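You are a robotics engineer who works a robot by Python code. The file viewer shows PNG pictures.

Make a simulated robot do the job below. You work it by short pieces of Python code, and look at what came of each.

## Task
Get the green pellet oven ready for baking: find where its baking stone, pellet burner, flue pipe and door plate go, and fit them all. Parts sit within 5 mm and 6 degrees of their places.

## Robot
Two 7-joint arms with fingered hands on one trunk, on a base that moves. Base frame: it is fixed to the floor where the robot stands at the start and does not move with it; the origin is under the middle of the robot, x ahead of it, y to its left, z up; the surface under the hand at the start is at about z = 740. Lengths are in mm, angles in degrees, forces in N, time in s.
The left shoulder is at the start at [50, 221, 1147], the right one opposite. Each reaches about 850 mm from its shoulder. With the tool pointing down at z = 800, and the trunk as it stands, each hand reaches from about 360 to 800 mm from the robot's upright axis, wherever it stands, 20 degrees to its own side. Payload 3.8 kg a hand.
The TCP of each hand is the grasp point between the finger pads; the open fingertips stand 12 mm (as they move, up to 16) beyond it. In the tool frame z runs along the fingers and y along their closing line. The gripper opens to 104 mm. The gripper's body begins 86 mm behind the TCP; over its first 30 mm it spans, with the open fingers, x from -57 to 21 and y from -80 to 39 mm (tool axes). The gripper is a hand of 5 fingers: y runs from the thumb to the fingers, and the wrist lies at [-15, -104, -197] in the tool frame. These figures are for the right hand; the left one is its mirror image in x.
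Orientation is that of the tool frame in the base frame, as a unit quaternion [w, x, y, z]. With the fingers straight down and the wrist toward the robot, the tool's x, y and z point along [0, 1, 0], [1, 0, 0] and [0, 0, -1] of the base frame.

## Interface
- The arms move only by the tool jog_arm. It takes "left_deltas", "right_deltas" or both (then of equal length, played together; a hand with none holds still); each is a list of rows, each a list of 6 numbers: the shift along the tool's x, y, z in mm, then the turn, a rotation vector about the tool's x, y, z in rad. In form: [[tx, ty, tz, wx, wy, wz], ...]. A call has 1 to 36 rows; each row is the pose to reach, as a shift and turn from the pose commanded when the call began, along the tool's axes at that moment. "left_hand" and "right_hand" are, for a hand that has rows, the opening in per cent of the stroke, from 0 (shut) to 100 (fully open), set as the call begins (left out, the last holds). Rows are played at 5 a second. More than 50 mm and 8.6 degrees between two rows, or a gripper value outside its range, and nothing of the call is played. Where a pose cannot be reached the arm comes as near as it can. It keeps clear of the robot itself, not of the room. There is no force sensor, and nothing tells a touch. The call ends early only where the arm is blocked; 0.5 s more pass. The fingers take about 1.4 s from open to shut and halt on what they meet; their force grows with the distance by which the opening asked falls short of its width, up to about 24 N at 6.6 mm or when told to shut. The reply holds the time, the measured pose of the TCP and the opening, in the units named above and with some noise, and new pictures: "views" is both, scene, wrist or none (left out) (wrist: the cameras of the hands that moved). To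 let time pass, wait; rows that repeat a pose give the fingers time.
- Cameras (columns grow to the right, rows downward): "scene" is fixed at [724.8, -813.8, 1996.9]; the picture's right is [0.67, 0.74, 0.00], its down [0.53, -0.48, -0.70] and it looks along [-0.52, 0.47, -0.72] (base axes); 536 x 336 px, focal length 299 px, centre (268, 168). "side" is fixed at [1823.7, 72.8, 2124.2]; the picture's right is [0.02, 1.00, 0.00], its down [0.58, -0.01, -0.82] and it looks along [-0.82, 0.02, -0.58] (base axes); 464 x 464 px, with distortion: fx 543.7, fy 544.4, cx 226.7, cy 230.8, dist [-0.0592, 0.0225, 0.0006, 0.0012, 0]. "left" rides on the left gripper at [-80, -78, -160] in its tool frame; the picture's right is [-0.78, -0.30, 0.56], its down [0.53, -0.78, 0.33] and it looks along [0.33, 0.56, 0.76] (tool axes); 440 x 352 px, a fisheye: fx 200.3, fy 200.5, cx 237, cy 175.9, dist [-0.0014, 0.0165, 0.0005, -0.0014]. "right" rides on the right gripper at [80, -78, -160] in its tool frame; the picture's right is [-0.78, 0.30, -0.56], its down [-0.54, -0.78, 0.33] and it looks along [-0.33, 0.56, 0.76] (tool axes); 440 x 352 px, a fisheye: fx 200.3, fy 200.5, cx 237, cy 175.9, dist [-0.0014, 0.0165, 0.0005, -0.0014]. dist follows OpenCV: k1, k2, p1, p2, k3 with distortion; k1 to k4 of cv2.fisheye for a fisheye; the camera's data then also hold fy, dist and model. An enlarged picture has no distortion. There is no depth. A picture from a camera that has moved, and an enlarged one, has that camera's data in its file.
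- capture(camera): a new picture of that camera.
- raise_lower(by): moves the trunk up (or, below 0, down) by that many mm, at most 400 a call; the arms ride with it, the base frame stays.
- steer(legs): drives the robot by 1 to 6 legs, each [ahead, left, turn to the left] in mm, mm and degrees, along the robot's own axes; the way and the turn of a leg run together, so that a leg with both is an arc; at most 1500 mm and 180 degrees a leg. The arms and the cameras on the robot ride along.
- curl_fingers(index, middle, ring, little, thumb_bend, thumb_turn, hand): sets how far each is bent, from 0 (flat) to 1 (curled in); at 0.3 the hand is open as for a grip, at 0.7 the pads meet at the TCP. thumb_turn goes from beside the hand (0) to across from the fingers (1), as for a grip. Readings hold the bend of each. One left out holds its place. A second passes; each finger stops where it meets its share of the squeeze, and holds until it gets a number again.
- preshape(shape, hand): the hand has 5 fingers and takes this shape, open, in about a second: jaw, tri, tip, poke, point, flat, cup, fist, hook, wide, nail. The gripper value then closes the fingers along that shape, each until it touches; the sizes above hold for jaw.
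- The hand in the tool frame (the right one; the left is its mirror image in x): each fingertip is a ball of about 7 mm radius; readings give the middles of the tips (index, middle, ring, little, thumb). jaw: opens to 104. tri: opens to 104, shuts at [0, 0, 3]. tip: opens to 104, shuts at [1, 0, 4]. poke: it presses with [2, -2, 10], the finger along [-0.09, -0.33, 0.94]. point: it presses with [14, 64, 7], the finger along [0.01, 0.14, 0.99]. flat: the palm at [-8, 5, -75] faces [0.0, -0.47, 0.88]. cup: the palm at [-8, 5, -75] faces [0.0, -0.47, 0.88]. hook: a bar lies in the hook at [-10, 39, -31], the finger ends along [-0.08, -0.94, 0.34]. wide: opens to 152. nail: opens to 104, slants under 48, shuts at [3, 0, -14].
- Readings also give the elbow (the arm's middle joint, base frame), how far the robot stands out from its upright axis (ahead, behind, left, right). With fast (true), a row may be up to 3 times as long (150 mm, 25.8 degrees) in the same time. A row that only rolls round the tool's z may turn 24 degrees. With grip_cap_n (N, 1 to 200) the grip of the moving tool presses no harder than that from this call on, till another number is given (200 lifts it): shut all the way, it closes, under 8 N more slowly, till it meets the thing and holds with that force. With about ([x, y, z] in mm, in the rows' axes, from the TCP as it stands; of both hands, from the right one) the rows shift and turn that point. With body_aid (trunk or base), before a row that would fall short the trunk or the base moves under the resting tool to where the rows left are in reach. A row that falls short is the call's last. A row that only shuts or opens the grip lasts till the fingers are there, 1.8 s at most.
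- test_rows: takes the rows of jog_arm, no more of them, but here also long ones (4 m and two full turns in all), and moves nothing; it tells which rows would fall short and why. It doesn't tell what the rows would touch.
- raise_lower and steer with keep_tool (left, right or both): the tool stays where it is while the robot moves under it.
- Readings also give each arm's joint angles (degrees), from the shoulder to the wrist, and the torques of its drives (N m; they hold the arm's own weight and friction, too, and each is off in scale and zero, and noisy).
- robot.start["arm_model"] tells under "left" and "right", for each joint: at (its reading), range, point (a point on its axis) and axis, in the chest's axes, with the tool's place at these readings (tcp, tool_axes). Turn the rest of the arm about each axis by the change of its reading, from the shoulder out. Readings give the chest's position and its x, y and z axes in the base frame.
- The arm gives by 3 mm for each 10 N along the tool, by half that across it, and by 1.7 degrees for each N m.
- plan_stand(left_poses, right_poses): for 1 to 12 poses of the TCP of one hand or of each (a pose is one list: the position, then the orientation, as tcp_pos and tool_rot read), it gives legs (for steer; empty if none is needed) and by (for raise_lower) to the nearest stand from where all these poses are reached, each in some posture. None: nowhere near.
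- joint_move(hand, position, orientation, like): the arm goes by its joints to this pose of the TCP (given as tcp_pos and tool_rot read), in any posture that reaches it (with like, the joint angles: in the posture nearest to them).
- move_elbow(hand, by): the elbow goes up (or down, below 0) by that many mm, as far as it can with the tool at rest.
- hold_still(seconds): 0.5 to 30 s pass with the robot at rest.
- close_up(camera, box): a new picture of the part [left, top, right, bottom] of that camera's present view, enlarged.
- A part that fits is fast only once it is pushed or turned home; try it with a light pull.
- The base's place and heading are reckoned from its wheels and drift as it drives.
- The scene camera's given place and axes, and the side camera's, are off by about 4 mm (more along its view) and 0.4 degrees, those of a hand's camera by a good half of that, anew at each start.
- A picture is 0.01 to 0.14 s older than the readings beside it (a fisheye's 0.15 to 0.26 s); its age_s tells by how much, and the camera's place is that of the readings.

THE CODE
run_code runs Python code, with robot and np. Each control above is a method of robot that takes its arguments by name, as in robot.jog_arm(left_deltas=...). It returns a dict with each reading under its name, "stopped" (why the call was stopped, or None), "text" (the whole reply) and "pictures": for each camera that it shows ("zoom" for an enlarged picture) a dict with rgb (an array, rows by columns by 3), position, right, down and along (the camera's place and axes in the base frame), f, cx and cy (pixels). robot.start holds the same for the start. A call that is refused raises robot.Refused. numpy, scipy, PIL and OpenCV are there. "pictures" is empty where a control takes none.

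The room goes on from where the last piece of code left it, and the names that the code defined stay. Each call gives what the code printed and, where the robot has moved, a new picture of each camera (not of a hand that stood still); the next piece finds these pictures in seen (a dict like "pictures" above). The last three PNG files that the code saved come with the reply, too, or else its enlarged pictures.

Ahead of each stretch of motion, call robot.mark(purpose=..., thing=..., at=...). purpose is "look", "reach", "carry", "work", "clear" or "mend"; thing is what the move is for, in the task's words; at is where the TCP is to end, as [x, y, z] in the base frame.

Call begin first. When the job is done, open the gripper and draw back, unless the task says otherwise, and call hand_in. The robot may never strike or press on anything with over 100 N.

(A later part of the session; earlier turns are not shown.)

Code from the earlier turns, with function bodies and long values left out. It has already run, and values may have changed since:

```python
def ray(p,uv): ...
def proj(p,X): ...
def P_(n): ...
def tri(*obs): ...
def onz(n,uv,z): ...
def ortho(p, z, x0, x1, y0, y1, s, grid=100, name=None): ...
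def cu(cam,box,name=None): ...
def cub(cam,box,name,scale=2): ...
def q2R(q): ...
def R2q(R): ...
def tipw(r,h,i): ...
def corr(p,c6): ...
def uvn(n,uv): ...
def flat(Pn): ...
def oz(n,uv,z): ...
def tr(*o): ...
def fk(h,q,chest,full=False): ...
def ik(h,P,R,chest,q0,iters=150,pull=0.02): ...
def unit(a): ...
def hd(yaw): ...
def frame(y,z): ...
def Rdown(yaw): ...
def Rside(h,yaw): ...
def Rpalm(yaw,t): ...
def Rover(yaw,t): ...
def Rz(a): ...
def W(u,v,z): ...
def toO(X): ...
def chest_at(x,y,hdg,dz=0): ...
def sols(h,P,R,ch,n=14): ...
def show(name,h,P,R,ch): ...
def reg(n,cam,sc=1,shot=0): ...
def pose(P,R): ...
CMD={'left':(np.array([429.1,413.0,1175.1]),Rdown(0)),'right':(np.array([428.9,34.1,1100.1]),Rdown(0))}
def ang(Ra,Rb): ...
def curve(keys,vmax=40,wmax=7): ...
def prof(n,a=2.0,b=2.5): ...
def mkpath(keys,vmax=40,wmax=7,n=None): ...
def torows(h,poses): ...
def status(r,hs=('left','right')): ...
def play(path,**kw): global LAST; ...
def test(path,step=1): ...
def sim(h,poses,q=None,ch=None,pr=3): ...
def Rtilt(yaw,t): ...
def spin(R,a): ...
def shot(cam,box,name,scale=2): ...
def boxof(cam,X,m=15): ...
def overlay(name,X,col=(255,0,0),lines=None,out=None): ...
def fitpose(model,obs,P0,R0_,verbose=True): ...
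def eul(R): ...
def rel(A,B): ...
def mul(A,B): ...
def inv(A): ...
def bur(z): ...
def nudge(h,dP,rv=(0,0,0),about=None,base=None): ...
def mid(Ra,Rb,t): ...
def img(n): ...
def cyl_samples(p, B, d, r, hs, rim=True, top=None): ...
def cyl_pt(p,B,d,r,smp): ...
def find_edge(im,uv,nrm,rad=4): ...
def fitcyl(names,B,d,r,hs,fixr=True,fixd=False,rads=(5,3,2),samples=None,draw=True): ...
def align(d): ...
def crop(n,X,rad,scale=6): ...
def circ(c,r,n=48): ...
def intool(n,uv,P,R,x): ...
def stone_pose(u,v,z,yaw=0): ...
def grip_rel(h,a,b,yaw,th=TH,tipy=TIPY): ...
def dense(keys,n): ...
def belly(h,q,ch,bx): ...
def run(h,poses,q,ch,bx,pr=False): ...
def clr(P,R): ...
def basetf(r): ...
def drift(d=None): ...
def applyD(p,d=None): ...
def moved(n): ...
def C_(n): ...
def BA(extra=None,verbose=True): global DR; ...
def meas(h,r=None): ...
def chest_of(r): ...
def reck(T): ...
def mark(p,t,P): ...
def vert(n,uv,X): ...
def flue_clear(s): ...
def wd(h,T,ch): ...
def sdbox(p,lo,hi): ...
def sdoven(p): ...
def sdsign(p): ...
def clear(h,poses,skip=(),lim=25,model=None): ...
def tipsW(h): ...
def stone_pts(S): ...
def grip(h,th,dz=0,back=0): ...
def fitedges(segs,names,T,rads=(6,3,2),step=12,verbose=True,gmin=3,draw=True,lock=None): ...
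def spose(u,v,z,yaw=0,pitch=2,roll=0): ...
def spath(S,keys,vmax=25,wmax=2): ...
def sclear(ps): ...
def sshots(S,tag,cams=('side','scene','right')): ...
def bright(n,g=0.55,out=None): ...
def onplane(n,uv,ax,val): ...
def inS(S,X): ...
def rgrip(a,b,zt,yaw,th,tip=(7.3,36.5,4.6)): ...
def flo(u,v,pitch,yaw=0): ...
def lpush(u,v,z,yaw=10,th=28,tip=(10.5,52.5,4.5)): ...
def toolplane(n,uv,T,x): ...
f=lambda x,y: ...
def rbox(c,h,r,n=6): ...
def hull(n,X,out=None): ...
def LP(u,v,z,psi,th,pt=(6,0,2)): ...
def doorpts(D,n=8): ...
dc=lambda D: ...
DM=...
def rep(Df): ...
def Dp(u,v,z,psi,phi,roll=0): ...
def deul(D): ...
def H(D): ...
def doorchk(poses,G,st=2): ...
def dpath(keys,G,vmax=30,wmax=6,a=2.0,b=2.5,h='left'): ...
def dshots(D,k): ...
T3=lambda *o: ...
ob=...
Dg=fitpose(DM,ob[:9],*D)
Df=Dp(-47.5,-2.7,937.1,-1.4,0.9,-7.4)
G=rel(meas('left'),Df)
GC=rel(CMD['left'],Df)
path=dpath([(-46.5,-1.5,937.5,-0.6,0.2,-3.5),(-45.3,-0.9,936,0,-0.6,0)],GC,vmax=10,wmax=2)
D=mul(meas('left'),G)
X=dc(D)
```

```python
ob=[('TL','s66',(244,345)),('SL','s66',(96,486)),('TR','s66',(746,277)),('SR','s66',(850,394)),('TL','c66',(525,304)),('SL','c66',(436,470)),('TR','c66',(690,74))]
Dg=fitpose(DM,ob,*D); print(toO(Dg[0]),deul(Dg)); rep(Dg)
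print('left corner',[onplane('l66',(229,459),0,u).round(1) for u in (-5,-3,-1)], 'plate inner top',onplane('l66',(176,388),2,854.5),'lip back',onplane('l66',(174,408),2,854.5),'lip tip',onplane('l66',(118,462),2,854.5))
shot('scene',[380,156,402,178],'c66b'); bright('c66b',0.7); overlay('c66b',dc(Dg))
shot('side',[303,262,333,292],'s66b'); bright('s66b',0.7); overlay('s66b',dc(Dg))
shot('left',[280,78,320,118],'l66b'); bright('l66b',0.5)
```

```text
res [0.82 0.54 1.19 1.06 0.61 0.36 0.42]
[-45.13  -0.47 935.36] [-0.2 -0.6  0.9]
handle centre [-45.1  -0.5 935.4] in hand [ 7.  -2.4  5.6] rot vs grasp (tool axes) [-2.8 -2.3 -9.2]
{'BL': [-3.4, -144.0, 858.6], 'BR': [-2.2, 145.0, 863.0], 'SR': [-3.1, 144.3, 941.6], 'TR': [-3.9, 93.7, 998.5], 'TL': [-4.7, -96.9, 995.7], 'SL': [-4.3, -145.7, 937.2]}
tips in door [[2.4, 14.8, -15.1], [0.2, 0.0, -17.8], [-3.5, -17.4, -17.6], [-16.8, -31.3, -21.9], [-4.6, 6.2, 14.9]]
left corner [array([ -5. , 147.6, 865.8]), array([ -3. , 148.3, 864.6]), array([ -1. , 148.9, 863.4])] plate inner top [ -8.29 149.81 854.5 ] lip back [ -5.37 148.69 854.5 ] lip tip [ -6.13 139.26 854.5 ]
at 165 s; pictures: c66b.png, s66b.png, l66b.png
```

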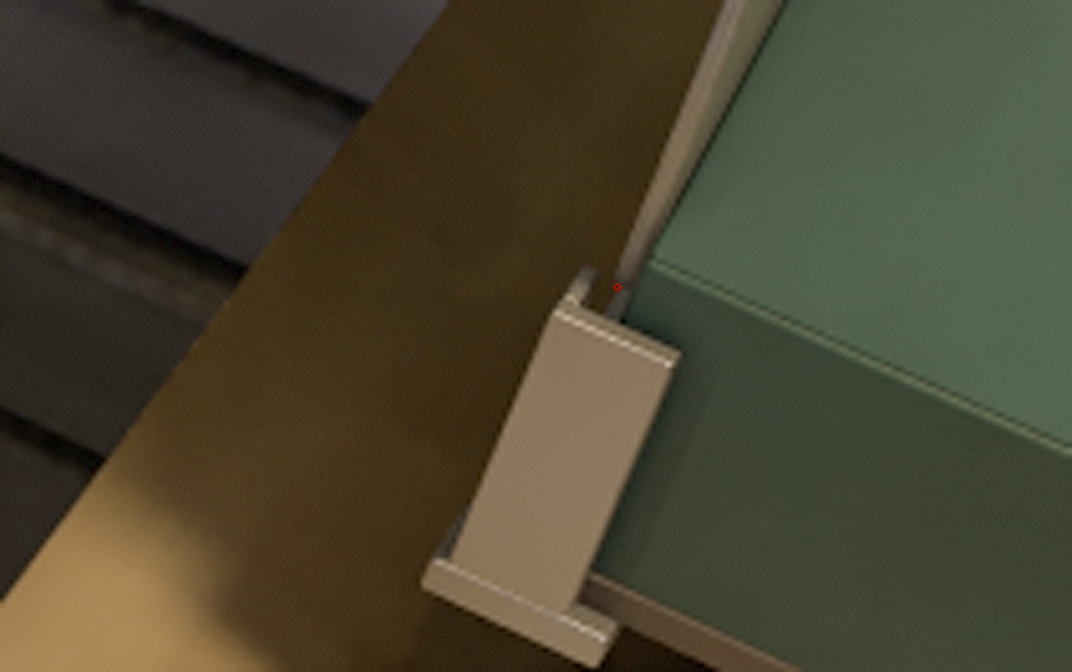

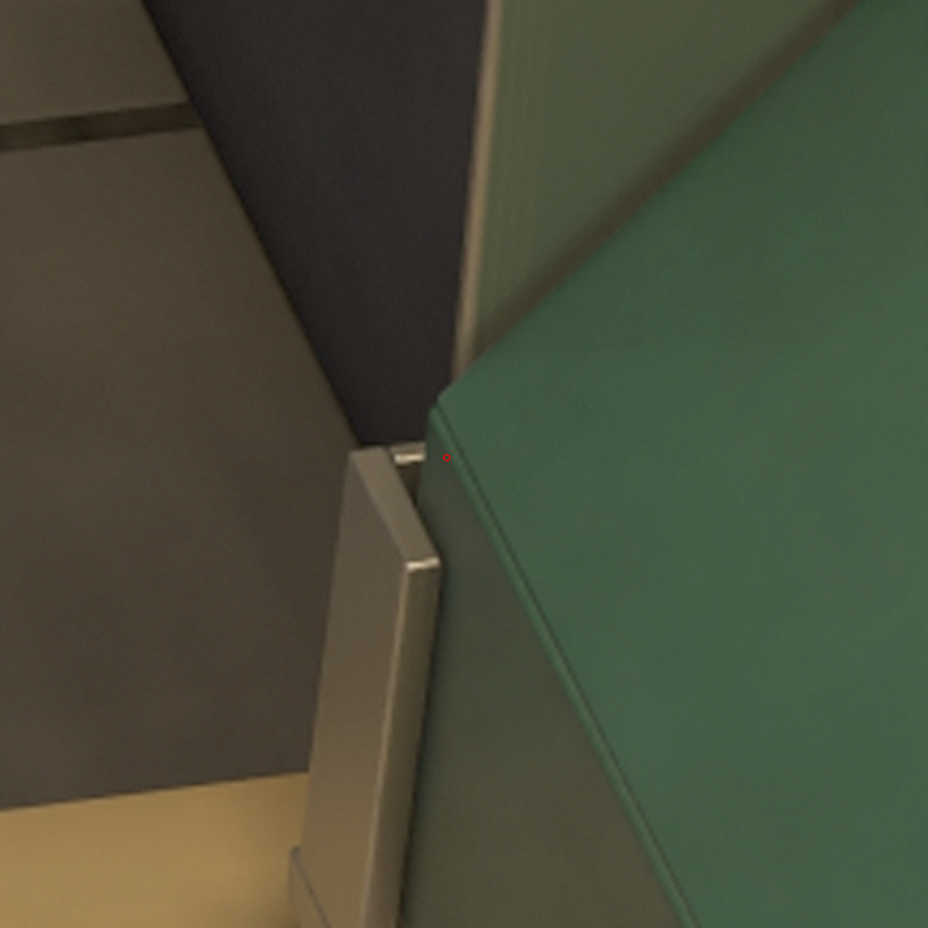

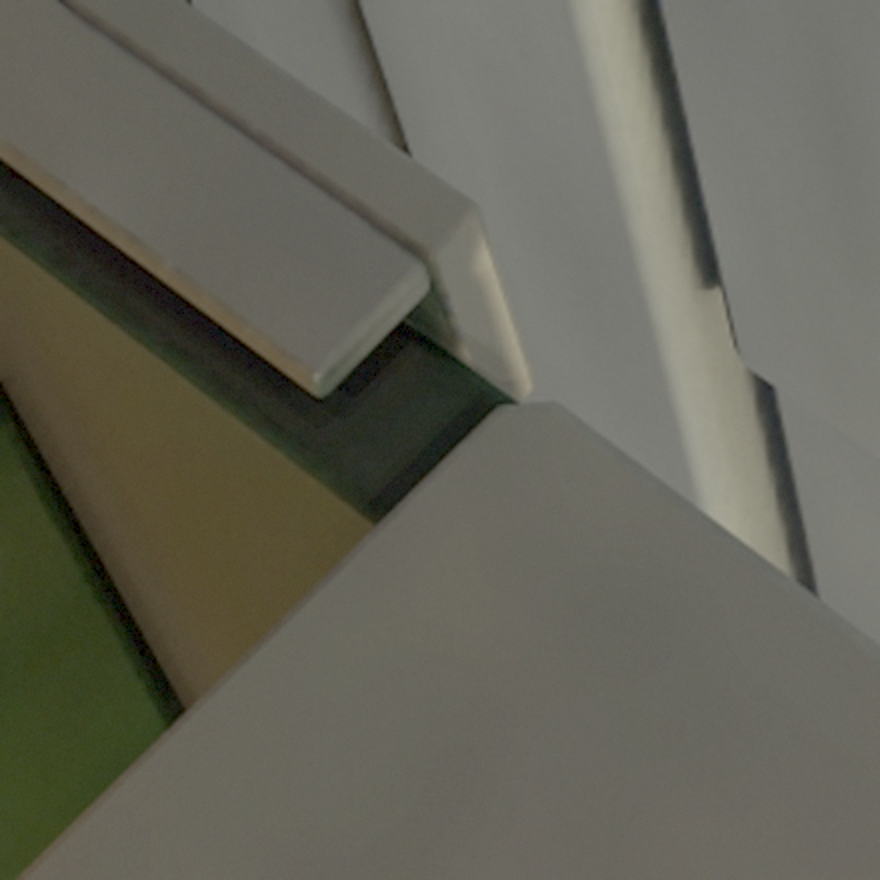

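```python
Df=Dp(-45.1,-0.3,935.5,-0.2,-0.6,0.9); G=rel(meas('left'),Df); GC=rel(CMD['left'],Df)
path=dpath([(-45.5,-1.7,932,-0.1,-0.6,0.1),(-45.8,-1.6,912,0,-0.5,0)],GC,vmax=6,wmax=1.5); print(len(path['left']))
mark('carry','door plate',H(Dp(-46,-1,866,0,0))[0])
r=play(path); SH=67; D=mul(meas('left'),G); print(toO(D[0]),deul(D)); X=dc(D)
shot('side',boxof('side',X,8),'s67'); overlay('s67',X)
shot('scene',[376,140,412,178],'c67'); bright('c67',0.7); overlay('c67',X)
shot('left',[275,75,335,135],'l67'); bright('l67',0.5); overlay('l67',X)
```

```text
7
t 166.7 stopped None base [-43.7, -47.0, 47.4] chest [-19.7, -18.9, 1089.9]
left [262.33 568.82 909.6 ] err [-1.35 -0.52  1.11] 0.14 open 13.5 q [55.8, 63.5, -51.7, 105.7, -114.2, 26.5, -6.3] elbow [-264.9, 415.5, 983.5]
   bend [0.64, 0.66, 0.66, 0.7, 0.63, 1.0] tips [[-7.3, 14.4, 5.6], [10.0, 14.9, 2.8], [26.4, 13.6, 0.0], [41.8, 10.7, -13.3], [0.7, -16.6, 2.5]] tq [13.44, 5.28, 11.06, 3.32, -0.05, -2.23, 0.1]
[-45.56  -3.29 911.84] [ 0.3 -0.3  0.4]
at 167 s; pictures: scene, left, side, s67.png, c67.png, l67.png
```

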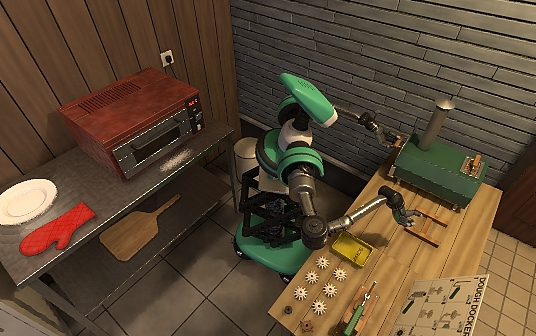

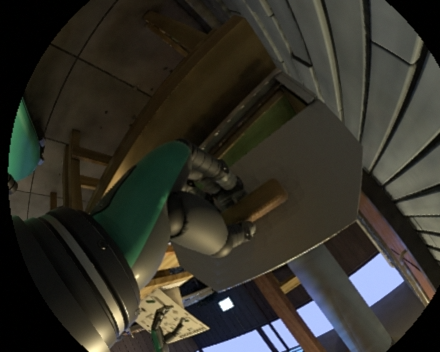

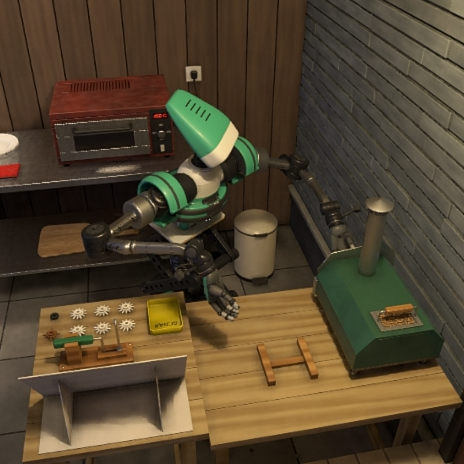

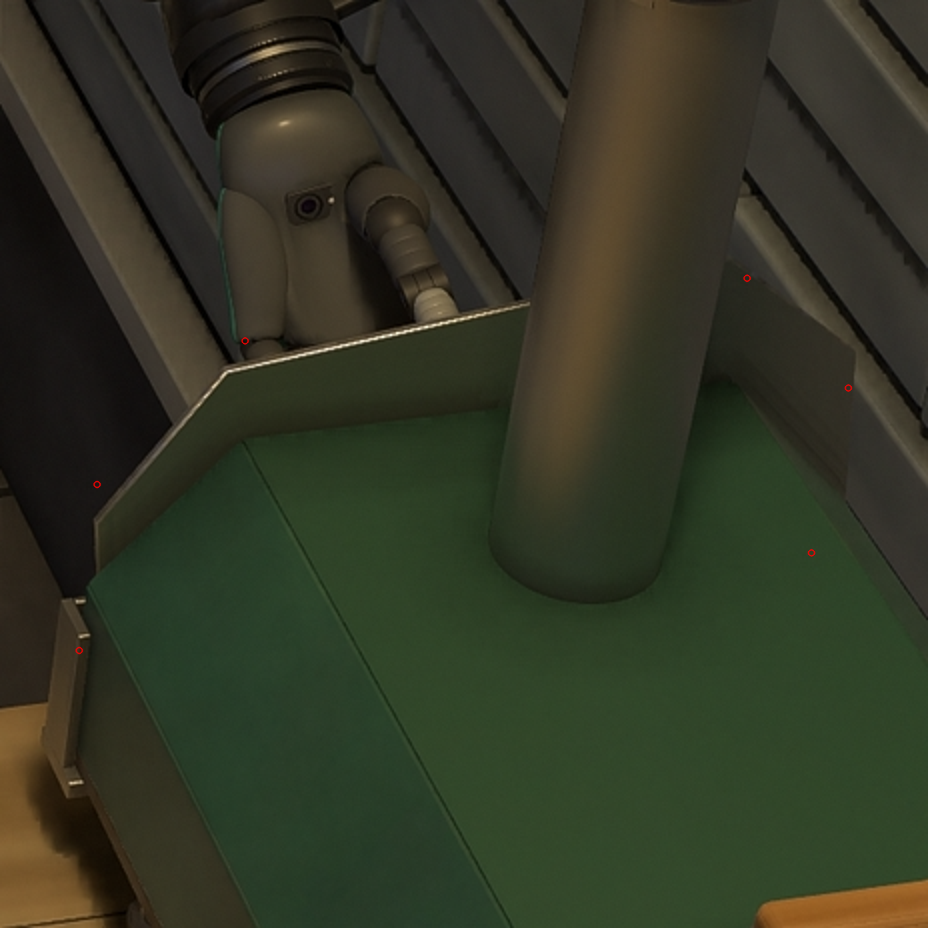

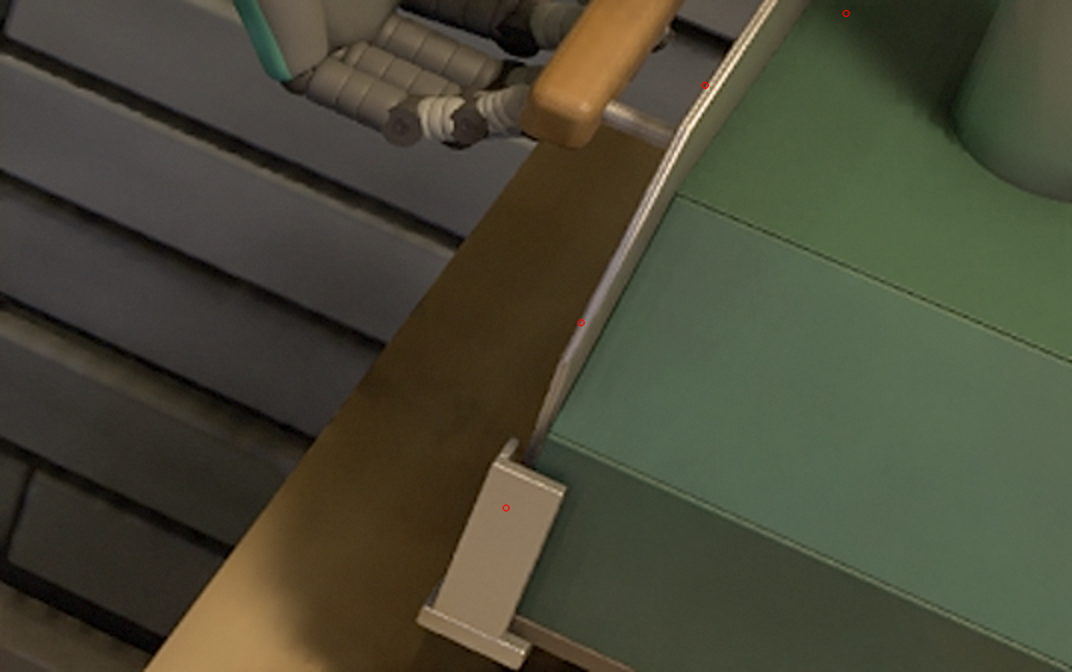

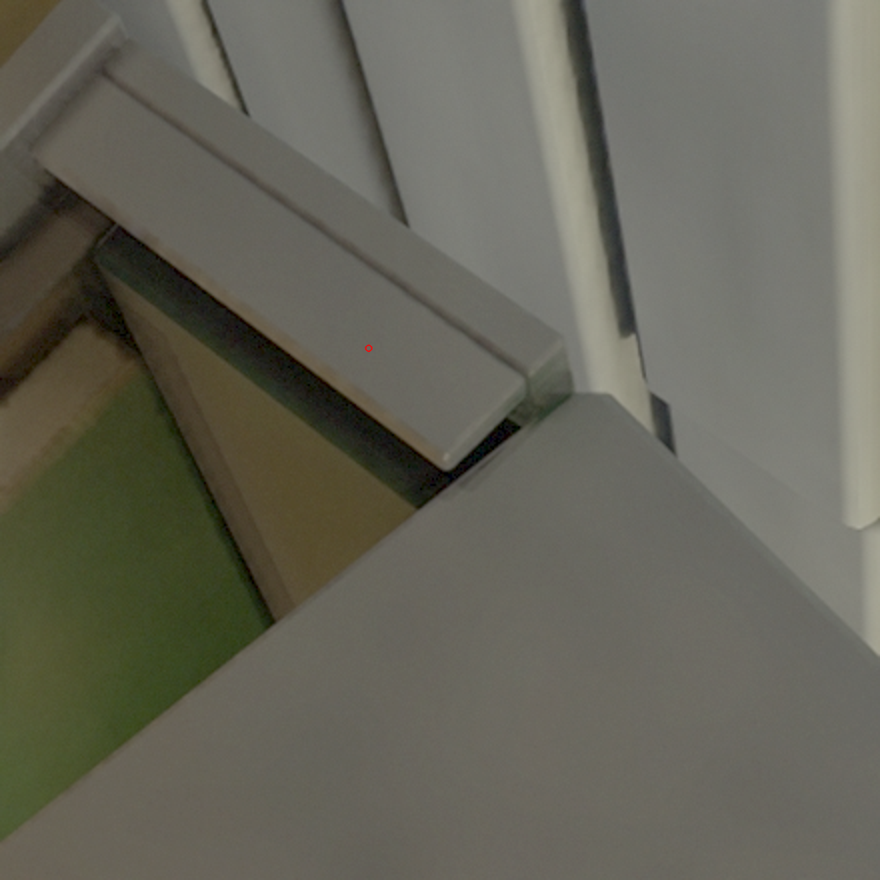

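```python
shot('scene',boxof('scene',X,6),'c67b'); bright('c67b',0.7)
shot('left',[200,90,400,290],'l67b'); bright('l67b',0.6)
shot('left',[292,88,332,128],'l67c'); bright('l67c',0.5)
```

```text
at 167 s; pictures: c67b.png, l67b.png, l67c.png
```

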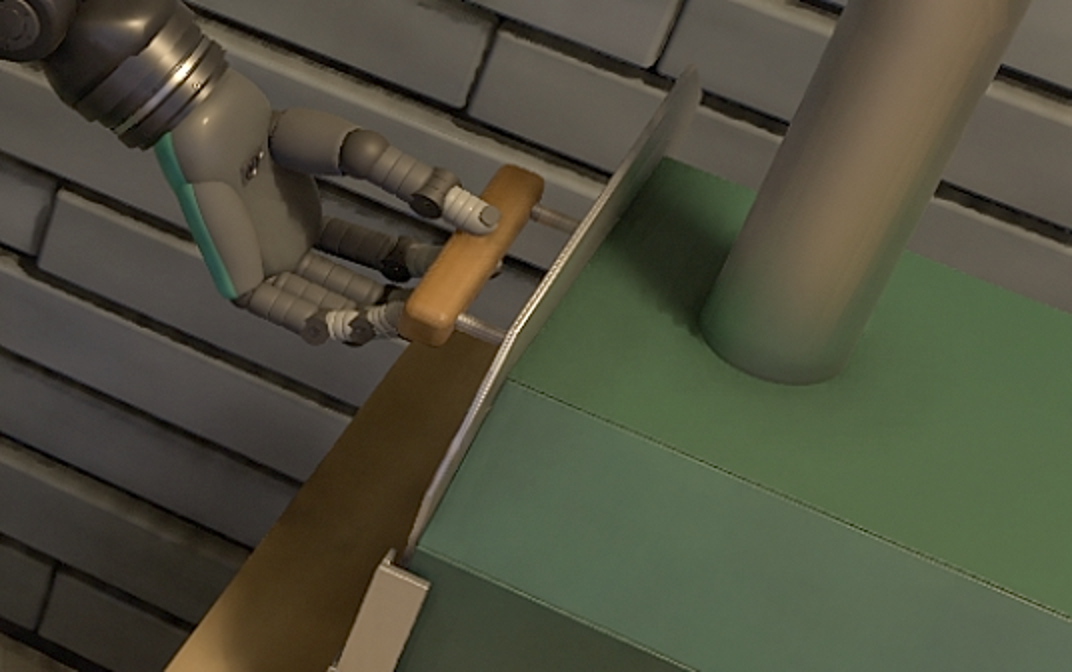

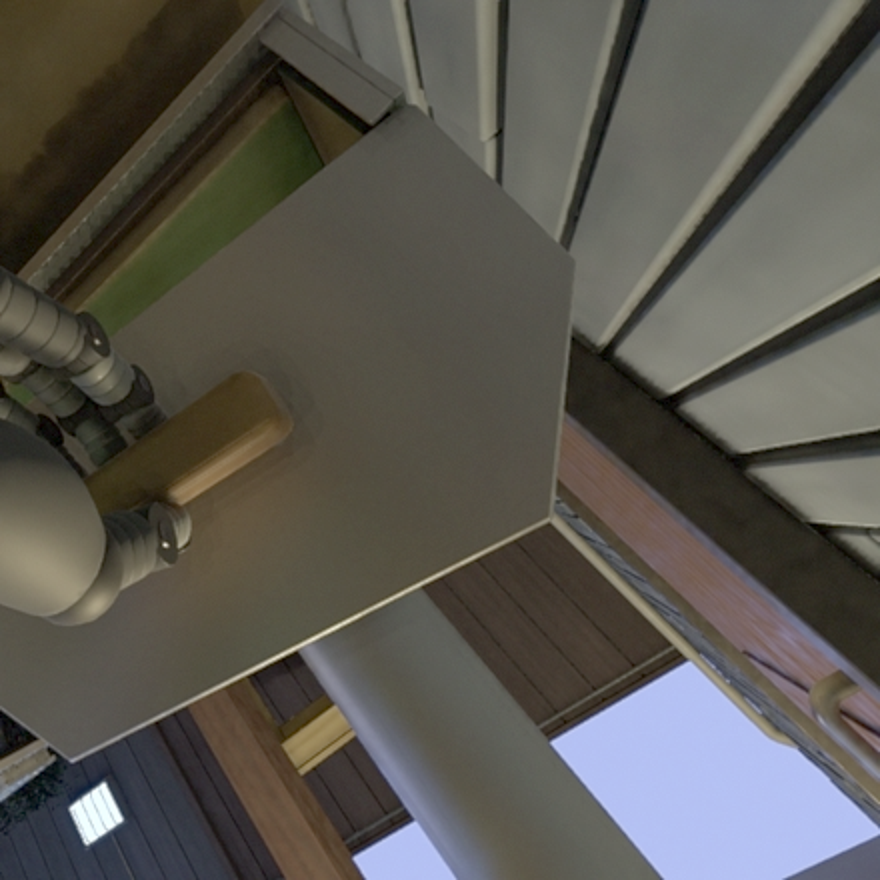

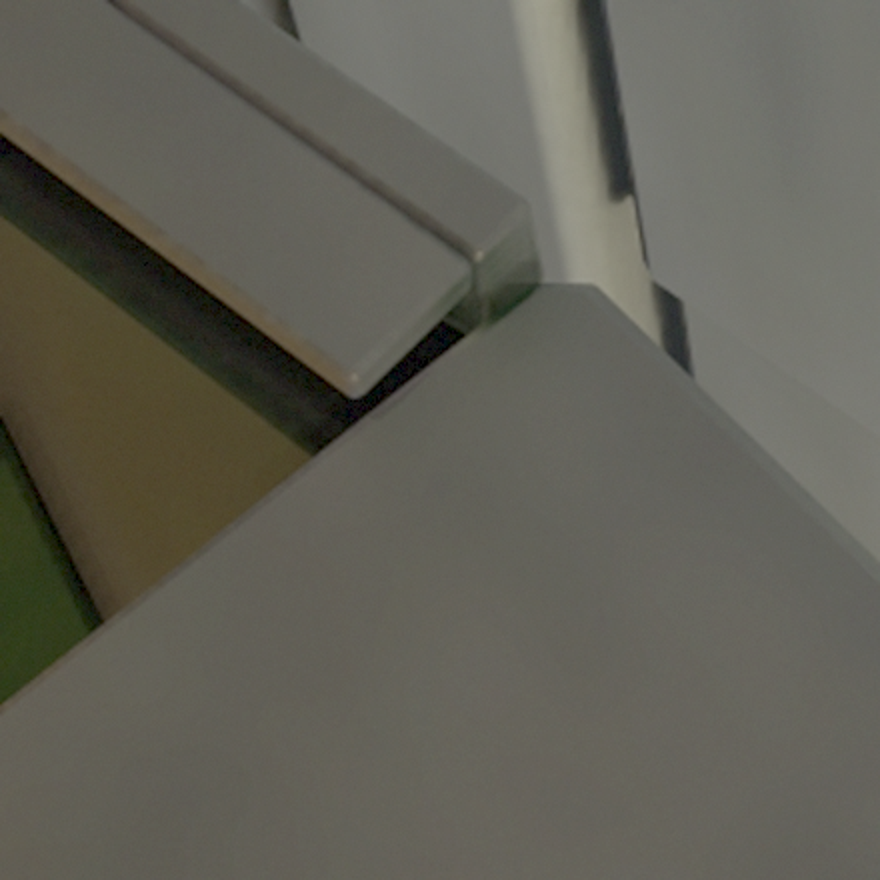

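```python
ob=[('TL','s67',(226,369)),('SL','s67',(94,522)),('SR','s67',(855,350)),('TL','c67b',(508,335)),('SL','c67b',(422,502)),('TR','c67b',(692,64)),('BR','l67b',(411,101)),('SR','l67b',(573,259)),('TR','l67b',(552,517)),('TL','l67b',(73,761))]
Dg=fitpose(DM,ob[:6],*D); print(toO(Dg[0]),deul(Dg)); rep(Dg)
Df=fitpose(DM,ob,*D); print(toO(Df[0]),deul(Df)); rep(Df)
print('corner',[onplane('l67c',(578,268),0,u).round(1) for u in (-4,-2)],'chamfer',[onplane('l67c',p,0,-2).round(1) for p in ((541,284),(597,286))],'plate inner at door',onplane('l67c',(482,326),2,854.5),'plate outer at door',onplane('l67c',(541,284),2,854.5),'lip back',onplane('l67c',(358,400),2,854.5),'door edge',onplane('l67c',(385,402),2,853.5))
```

```text
res [1.62 0.46 0.2  0.29 1.73 0.35]
[-46.04  -1.96 911.37] [-0.3  0.2  8. ]
handle centre [-46.   -2.  911.4] in hand [ 5.6 -1.9  5. ] rot vs grasp (tool axes) [-3.3 -0.6 -1.7]
{'BL': [-5.4, -134.8, 816.9], 'BR': [-4.0, 151.4, 857.0], 'SR': [-3.8, 140.9, 935.0], 'TR': [-3.9, 83.7, 985.2], 'TL': [-4.9, -105.0, 958.7], 'SL': [-5.3, -146.2, 894.6]}
tips in door [[3.6, 13.5, -15.5], [0.8, -3.8, -17.1], [-2.2, -20.2, -17.0], [-15.9, -35.6, -17.1], [-5.1, 4.3, 14.1]]
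res [1.1  0.32 0.43 1.19 2.48 0.28 0.58 0.55 0.78 2.4 ]
[-45.56  -2.17 912.21] [-0.2  0.2  7.9]
handle centre [-45.6  -2.2 912.2] in hand [ 5.6 -2.7  5.7] rot vs grasp (tool axes) [-3.3 -0.7 -1.8]
{'BL': [-4.7, -135.2, 818.0], 'BR': [-3.8, 151.1, 857.6], 'SR': [-3.6, 140.9, 935.5], 'TR': [-3.6, 83.7, 985.9], 'TL': [-4.2, -105.1, 959.8], 'SL': [-4.5, -146.4, 895.8]}
tips in door [[3.1, 13.6, -16.3], [0.3, -3.7, -18.0], [-2.7, -20.1, -17.9], [-16.4, -35.4, -18.1], [-5.6, 4.4, 13.3]]
corner [array([ -4. , 151.5, 859. ]), array([ -2. , 152.2, 858. ])] chamfer [array([ -2. , 150.1, 856.9]), array([ -2. , 151.9, 859.9])] plate inner at door [  0.87 146.94 854.5 ] plate outer at door [  2.45 151.63 854.5 ] lip back [ -3.85 137.39 854.5 ] door edge [  0.81 139.62 853.5 ]
at 167 s; pictures: none, as the robot has not moved
```

```python
Df=Dp(-45.8,-2.1,911.8,-0.25,0.2,8.0); G=rel(meas('left'),Df); GC=rel(CMD['left'],Df)
path=dpath([(-46,-8.8,912.5,-0.1,0,7.8),(-46,-7.2,907.5,0,-0.1,6.0)],GC,vmax=3.5,wmax=1.0); print(len(path['left']))
for T in path['left']:
    X=[toO(p) for p in dc(mul(T,GC))]; print(X[1].round(1),X[0].round(1))
mark('mend','door plate',path['left'][-1][0])
r=play(path); SH=68; D=mul(meas('left'),G); print(toO(D[0]),deul(D)); X=dc(D)
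shot('side',boxof('side',X,8),'s68'); overlay('s68',X)
shot('scene',boxof('scene',X,6),'c68'); bright('c68',0.7); overlay('c68',X)
shot('left',[275,75,335,135],'l68'); bright('l68',0.5); overlay('l68',X)
```

```text
6
[ -3.9 150.3 857.7] [  -5.2 -135.9  817.5]
[ -4.  147.7 858. ] [  -5.  -138.5  817.9]
[ -4.2 144.4 857.7] [  -4.7 -141.9  818.6]
[ -4.3 144.  852.7] [  -4.4 -142.9  818.4]
[ -4.4 144.2 849.4] [  -4.4 -143.1  818. ]
[ -4.4 144.3 848.1] [  -4.3 -143.1  817.9]
t 168.3 stopped None base [-43.7, -46.9, 47.4] chest [-19.6, -18.7, 1089.8]
left [264.28 564.3  905.  ] err [-0.05  0.15  1.05] 0.11 open 13.0 q [54.9, 63.2, -51.5, 106.1, -114.2, 26.3, -4.5] elbow [-265.1, 414.1, 980.6]
   bend [0.64, 0.65, 0.66, 0.7, 0.63, 1.0] tips [[-7.3, 14.4, 5.6], [10.6, 14.3, 2.9], [26.4, 13.6, 0.0], [41.8, 10.7, -13.3], [-1.2, -17.4, 2.9]] tq [14.16, 5.47, 11.49, 4.67, 0.02, -2.46, 0.04]
[-44.6   -6.77 907.46] [-0.  -0.1  5.8]
at 168 s; pictures: scene, left, side, s68.png, c68.png, l68.png
```

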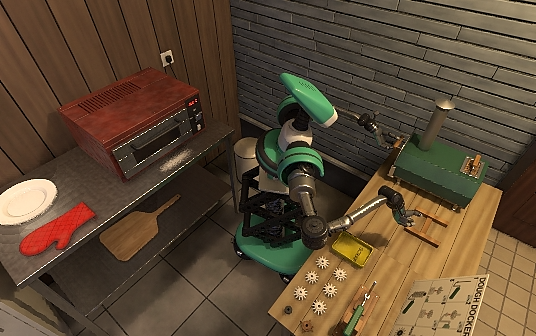

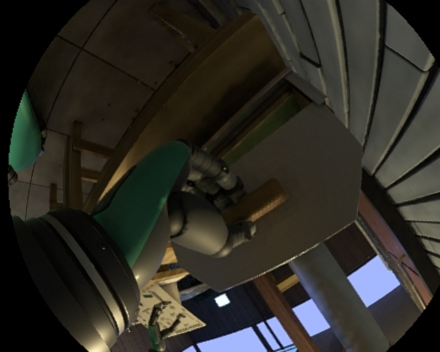

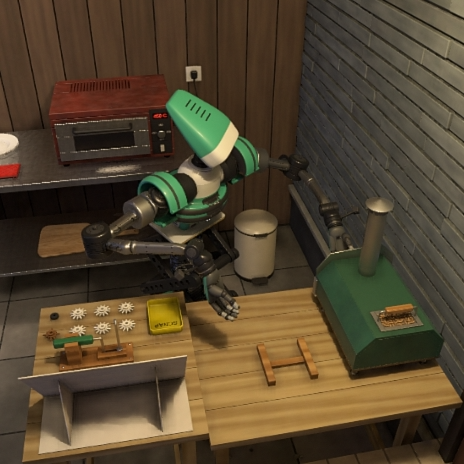

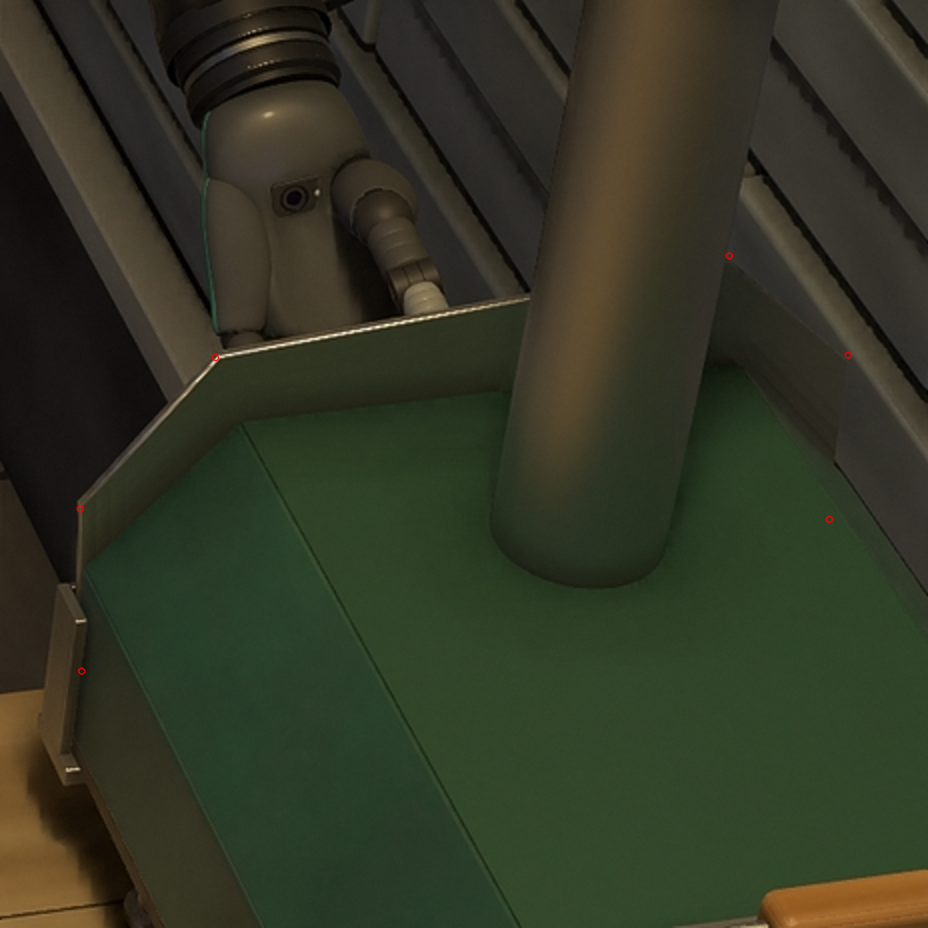

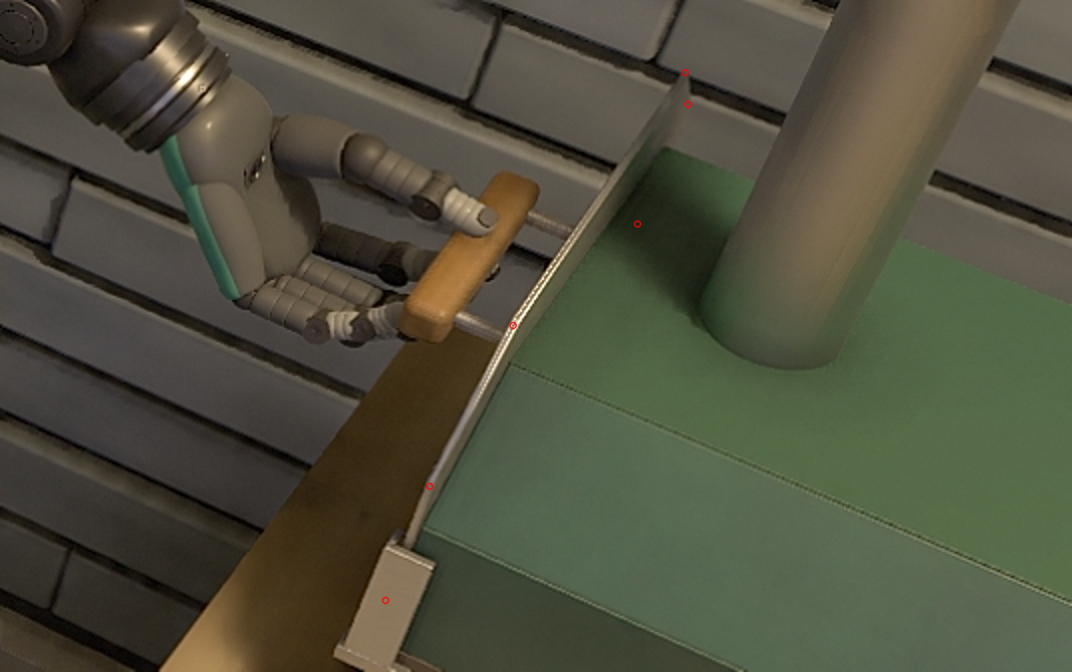

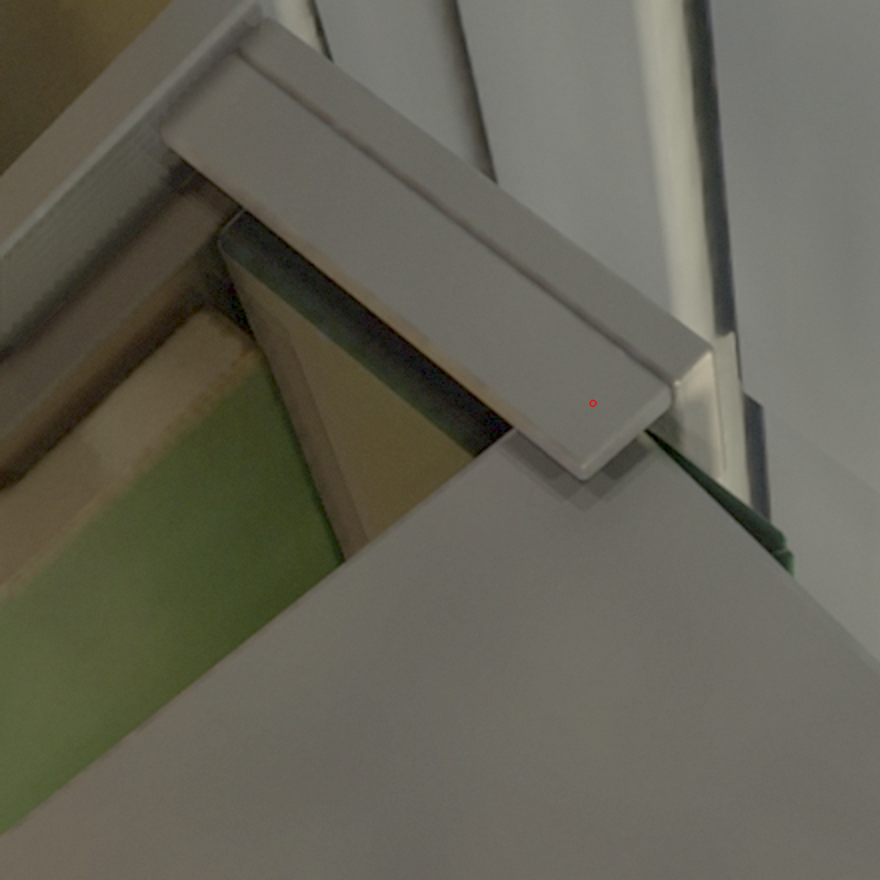

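```python
print('guide',[onplane('c66b',p,1,-152.7).round(1) for p in ((553,316),(668,367),(452,558),(565,612))], [onplane('r52',p,1,-152.1).round(1) for p in ((372,640),(578,757),(514,240),(669,343))])
Df=Dp(-44.7,-6.6,907.3,0,-0.1,5.3); G=rel(meas('left'),Df); GC=rel(CMD['left'],Df)
path=dpath([(-45.5,-3.8,898,0,0,2.6),(-46,-1.5,886,0,0,0.4),(-46,-1.1,869,0,0,0)],GC,vmax=8,wmax=1.3); print(len(path['left']))
for T in path['left']:
    X=[toO(p) for p in dc(mul(T,GC))]; print(X[1].round(1),X[0].round(1))
mark('carry','door plate',path['left'][-1][0])
r=play(path); SH=69; D=mul(meas('left'),G); print(toO(D[0]),deul(D)); X=dc(D)
shot('side',boxof('side',X,8),'s69'); overlay('s69',X)
shot('scene',boxof('scene',X,6),'c69'); bright('c69',0.7); overlay('c69',X)
shot('left',[275,75,365,165],'l69'); bright('l69',0.5); overlay('l69',X)
```

```text
guide [array([ -10. , -152.7,  854.1]), array([  10.6, -152.7,  854.4]), array([ -10.2, -152.7,  792.1]), array([  10.9, -152.7,  791.9])] [array([   9.4, -152.1,  854.6]), array([ -12. , -152.1,  854.5]), array([  10.1, -152.1,  790.6]), array([ -11.8, -152.1,  790.3])]
9
[ -3.2 144.2 844.3] [  -3.2 -143.7  819.3]
[ -3.6 144.1 839.1] [  -3.5 -144.1  818.7]
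[ -3.9 144.  831.9] [  -3.9 -144.6  817.1]
[ -4.2 143.8 824.2] [  -4.2 -145.   815.2]
[ -4.5 143.6 815.7] [  -4.5 -145.4  812.2]
[ -4.5 143.5 807.7] [  -4.5 -145.5  806.4]
[ -4.5 143.4 800.3] [  -4.5 -145.6  800. ]
[ -4.5 143.4 795.7] [  -4.5 -145.6  795.7]
[ -4.5 143.4 794. ] [  -4.5 -145.6  794. ]
t 170.4 stopped None base [-43.7, -46.9, 47.4] chest [-18.1, -18.3, 1088.8]
left [260.55 571.04 866.4 ] err [-1.64  2.01  1.25] 0.15 open 13.0 q [54.5, 62.4, -55.3, 101.5, -104.2, 21.5, -11.7] elbow [-260.7, 413.3, 972.7]
   bend [0.63, 0.65, 0.66, 0.7, 0.63, 1.0] tips [[-6.4, 15.2, 5.0], [10.6, 14.3, 2.9], [26.4, 13.6, 0.0], [41.8, 10.7, -13.3], [-1.2, -17.4, 2.9]] tq [13.73, 6.39, 11.16, 4.43, 0.12, -2.36, 0.01]
[-47.28   0.88 869.21] [-0.  -0.1  0.2]
at 170 s; pictures: scene, left, side, s69.png, c69.png, l69.png
```

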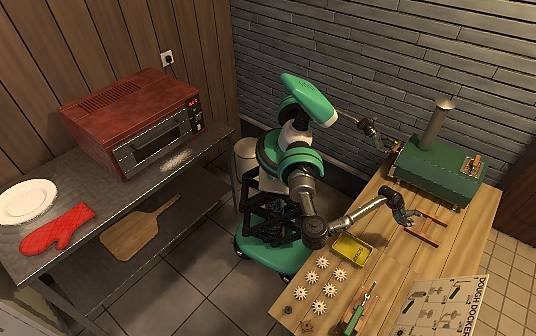

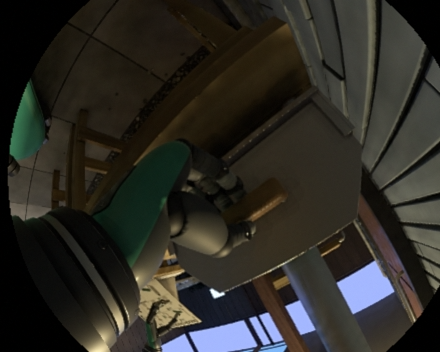

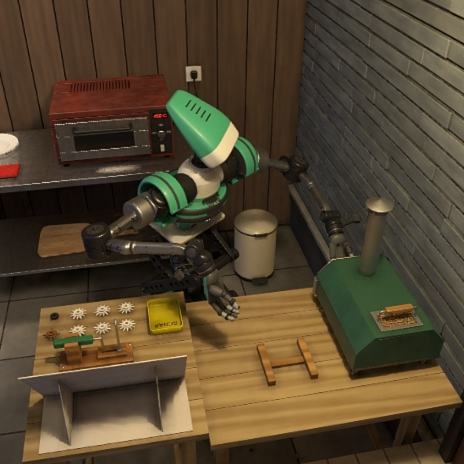

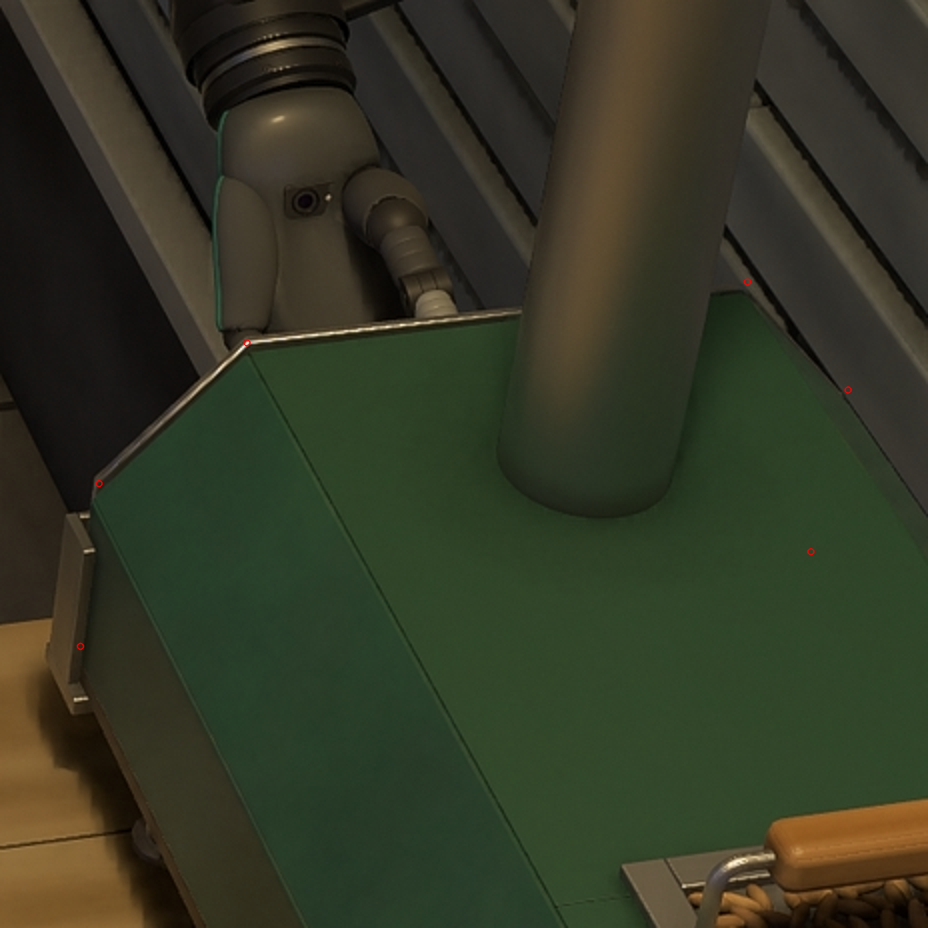

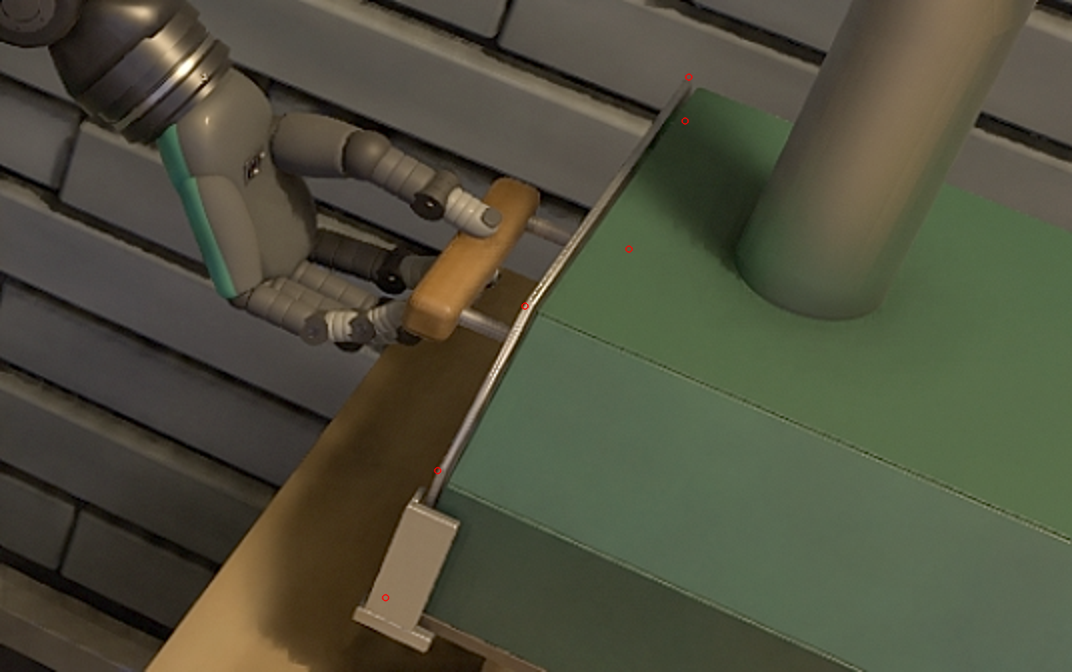

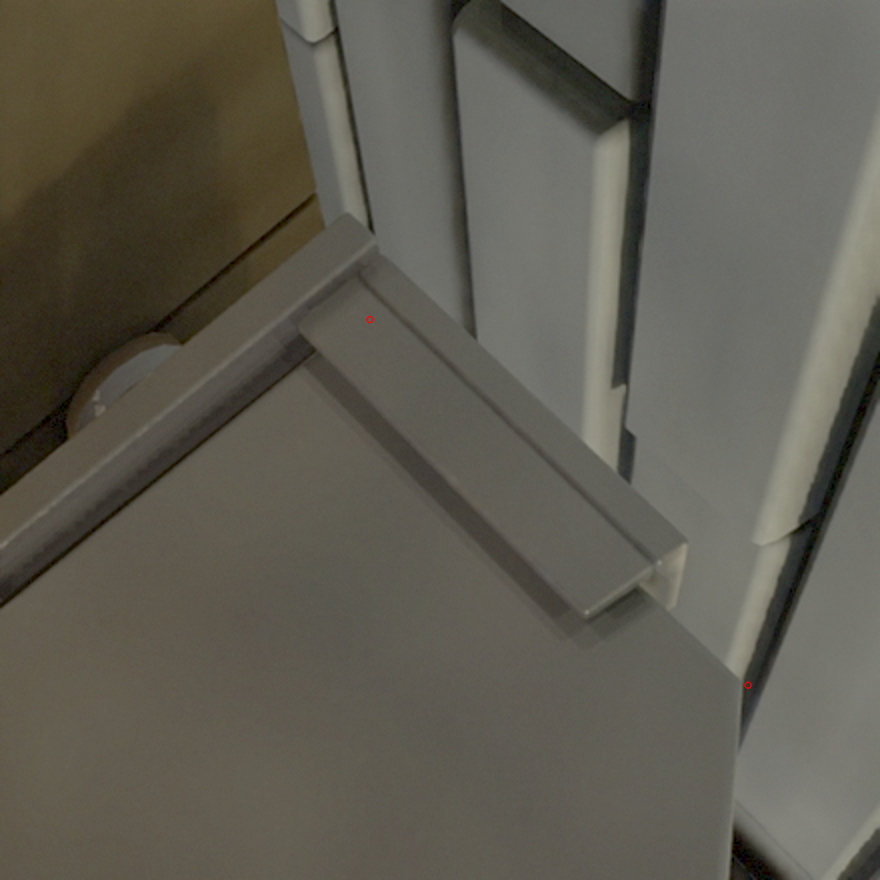

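```python
ob=[('TL','s69',(246,340)),('SL','s69',(95,478)),('TR','s69',(742,287)),('TL','c69',(527,304)),('SL','c69',(438,467)),('TR','c69',(688,81))]
Dg=fitpose(DM,ob,*D); print(toO(Dg[0]),deul(Dg)); rep(Dg)
path=dpath([(-46,-2.0,865,0,0,0.2)],GC,vmax=2.5,wmax=1); print(len(path['left']))
r=play(path); SH=70; D=mul(meas('left'),G); print(toO(D[0]),deul(D)); X=dc(D)
shot('side',[300,245,385,300],'s70'); bright('s70',0.8)
shot('scene',[380,128,420,178],'c70'); bright('c70',0.7)
shot('left',[275,75,365,165],'l70'); bright('l70',0.5)
```

```text
res [0.2  0.37 0.82 0.14 0.39 0.31]
[-47.39  -1.38 869.88] [ 0.1  0.6 -1. ]
handle centre [-47.4  -1.4 869.9] in hand [ 7.7 -3.   5.3] rot vs grasp (tool axes) [-4.  -1.  -3.3]
{'BL': [-6.4, -147.0, 796.8], 'BR': [-7.0, 141.9, 792.0], 'SR': [-6.1, 143.7, 870.6], 'TR': [-5.4, 95.0, 929.1], 'TL': [-5.0, -95.6, 932.3], 'SL': [-5.6, -146.2, 875.4]}
tips in door [[3.3, 15.2, -16.9], [1.0, -1.7, -17.5], [-2.1, -17.5, -18.5], [-15.8, -32.8, -19.2], [-5.0, 8.0, 14.3]]
4
t 171.7 stopped None base [-43.7, -46.9, 47.4] chest [-18.3, -18.4, 1088.8]
left [261.12 568.54 861.2 ] err [-1.21  0.38  0.03] 0.19 open 13.7 q [54.1, 62.3, -55.4, 101.3, -104.8, 21.0, -11.6] elbow [-258.8, 411.6, 974.5]
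   bend [0.64, 0.65, 0.66, 0.7, 0.63, 1.0] tips [[-1.6, 13.7, 4.1], [10.6, 14.3, 2.9], [26.4, 13.6, 0.0], [41.8, 10.7, -13.3], [-1.1, -17.1, 2.5]] tq [12.71, 5.26, 10.57, 4.28, 0.27, -2.03, 0.1]
[-47.13  -1.7  864.  ] [-0.1 -0.1  0.3]
at 172 s; pictures: scene, left, side, s70.png, c70.png, l70.png
```

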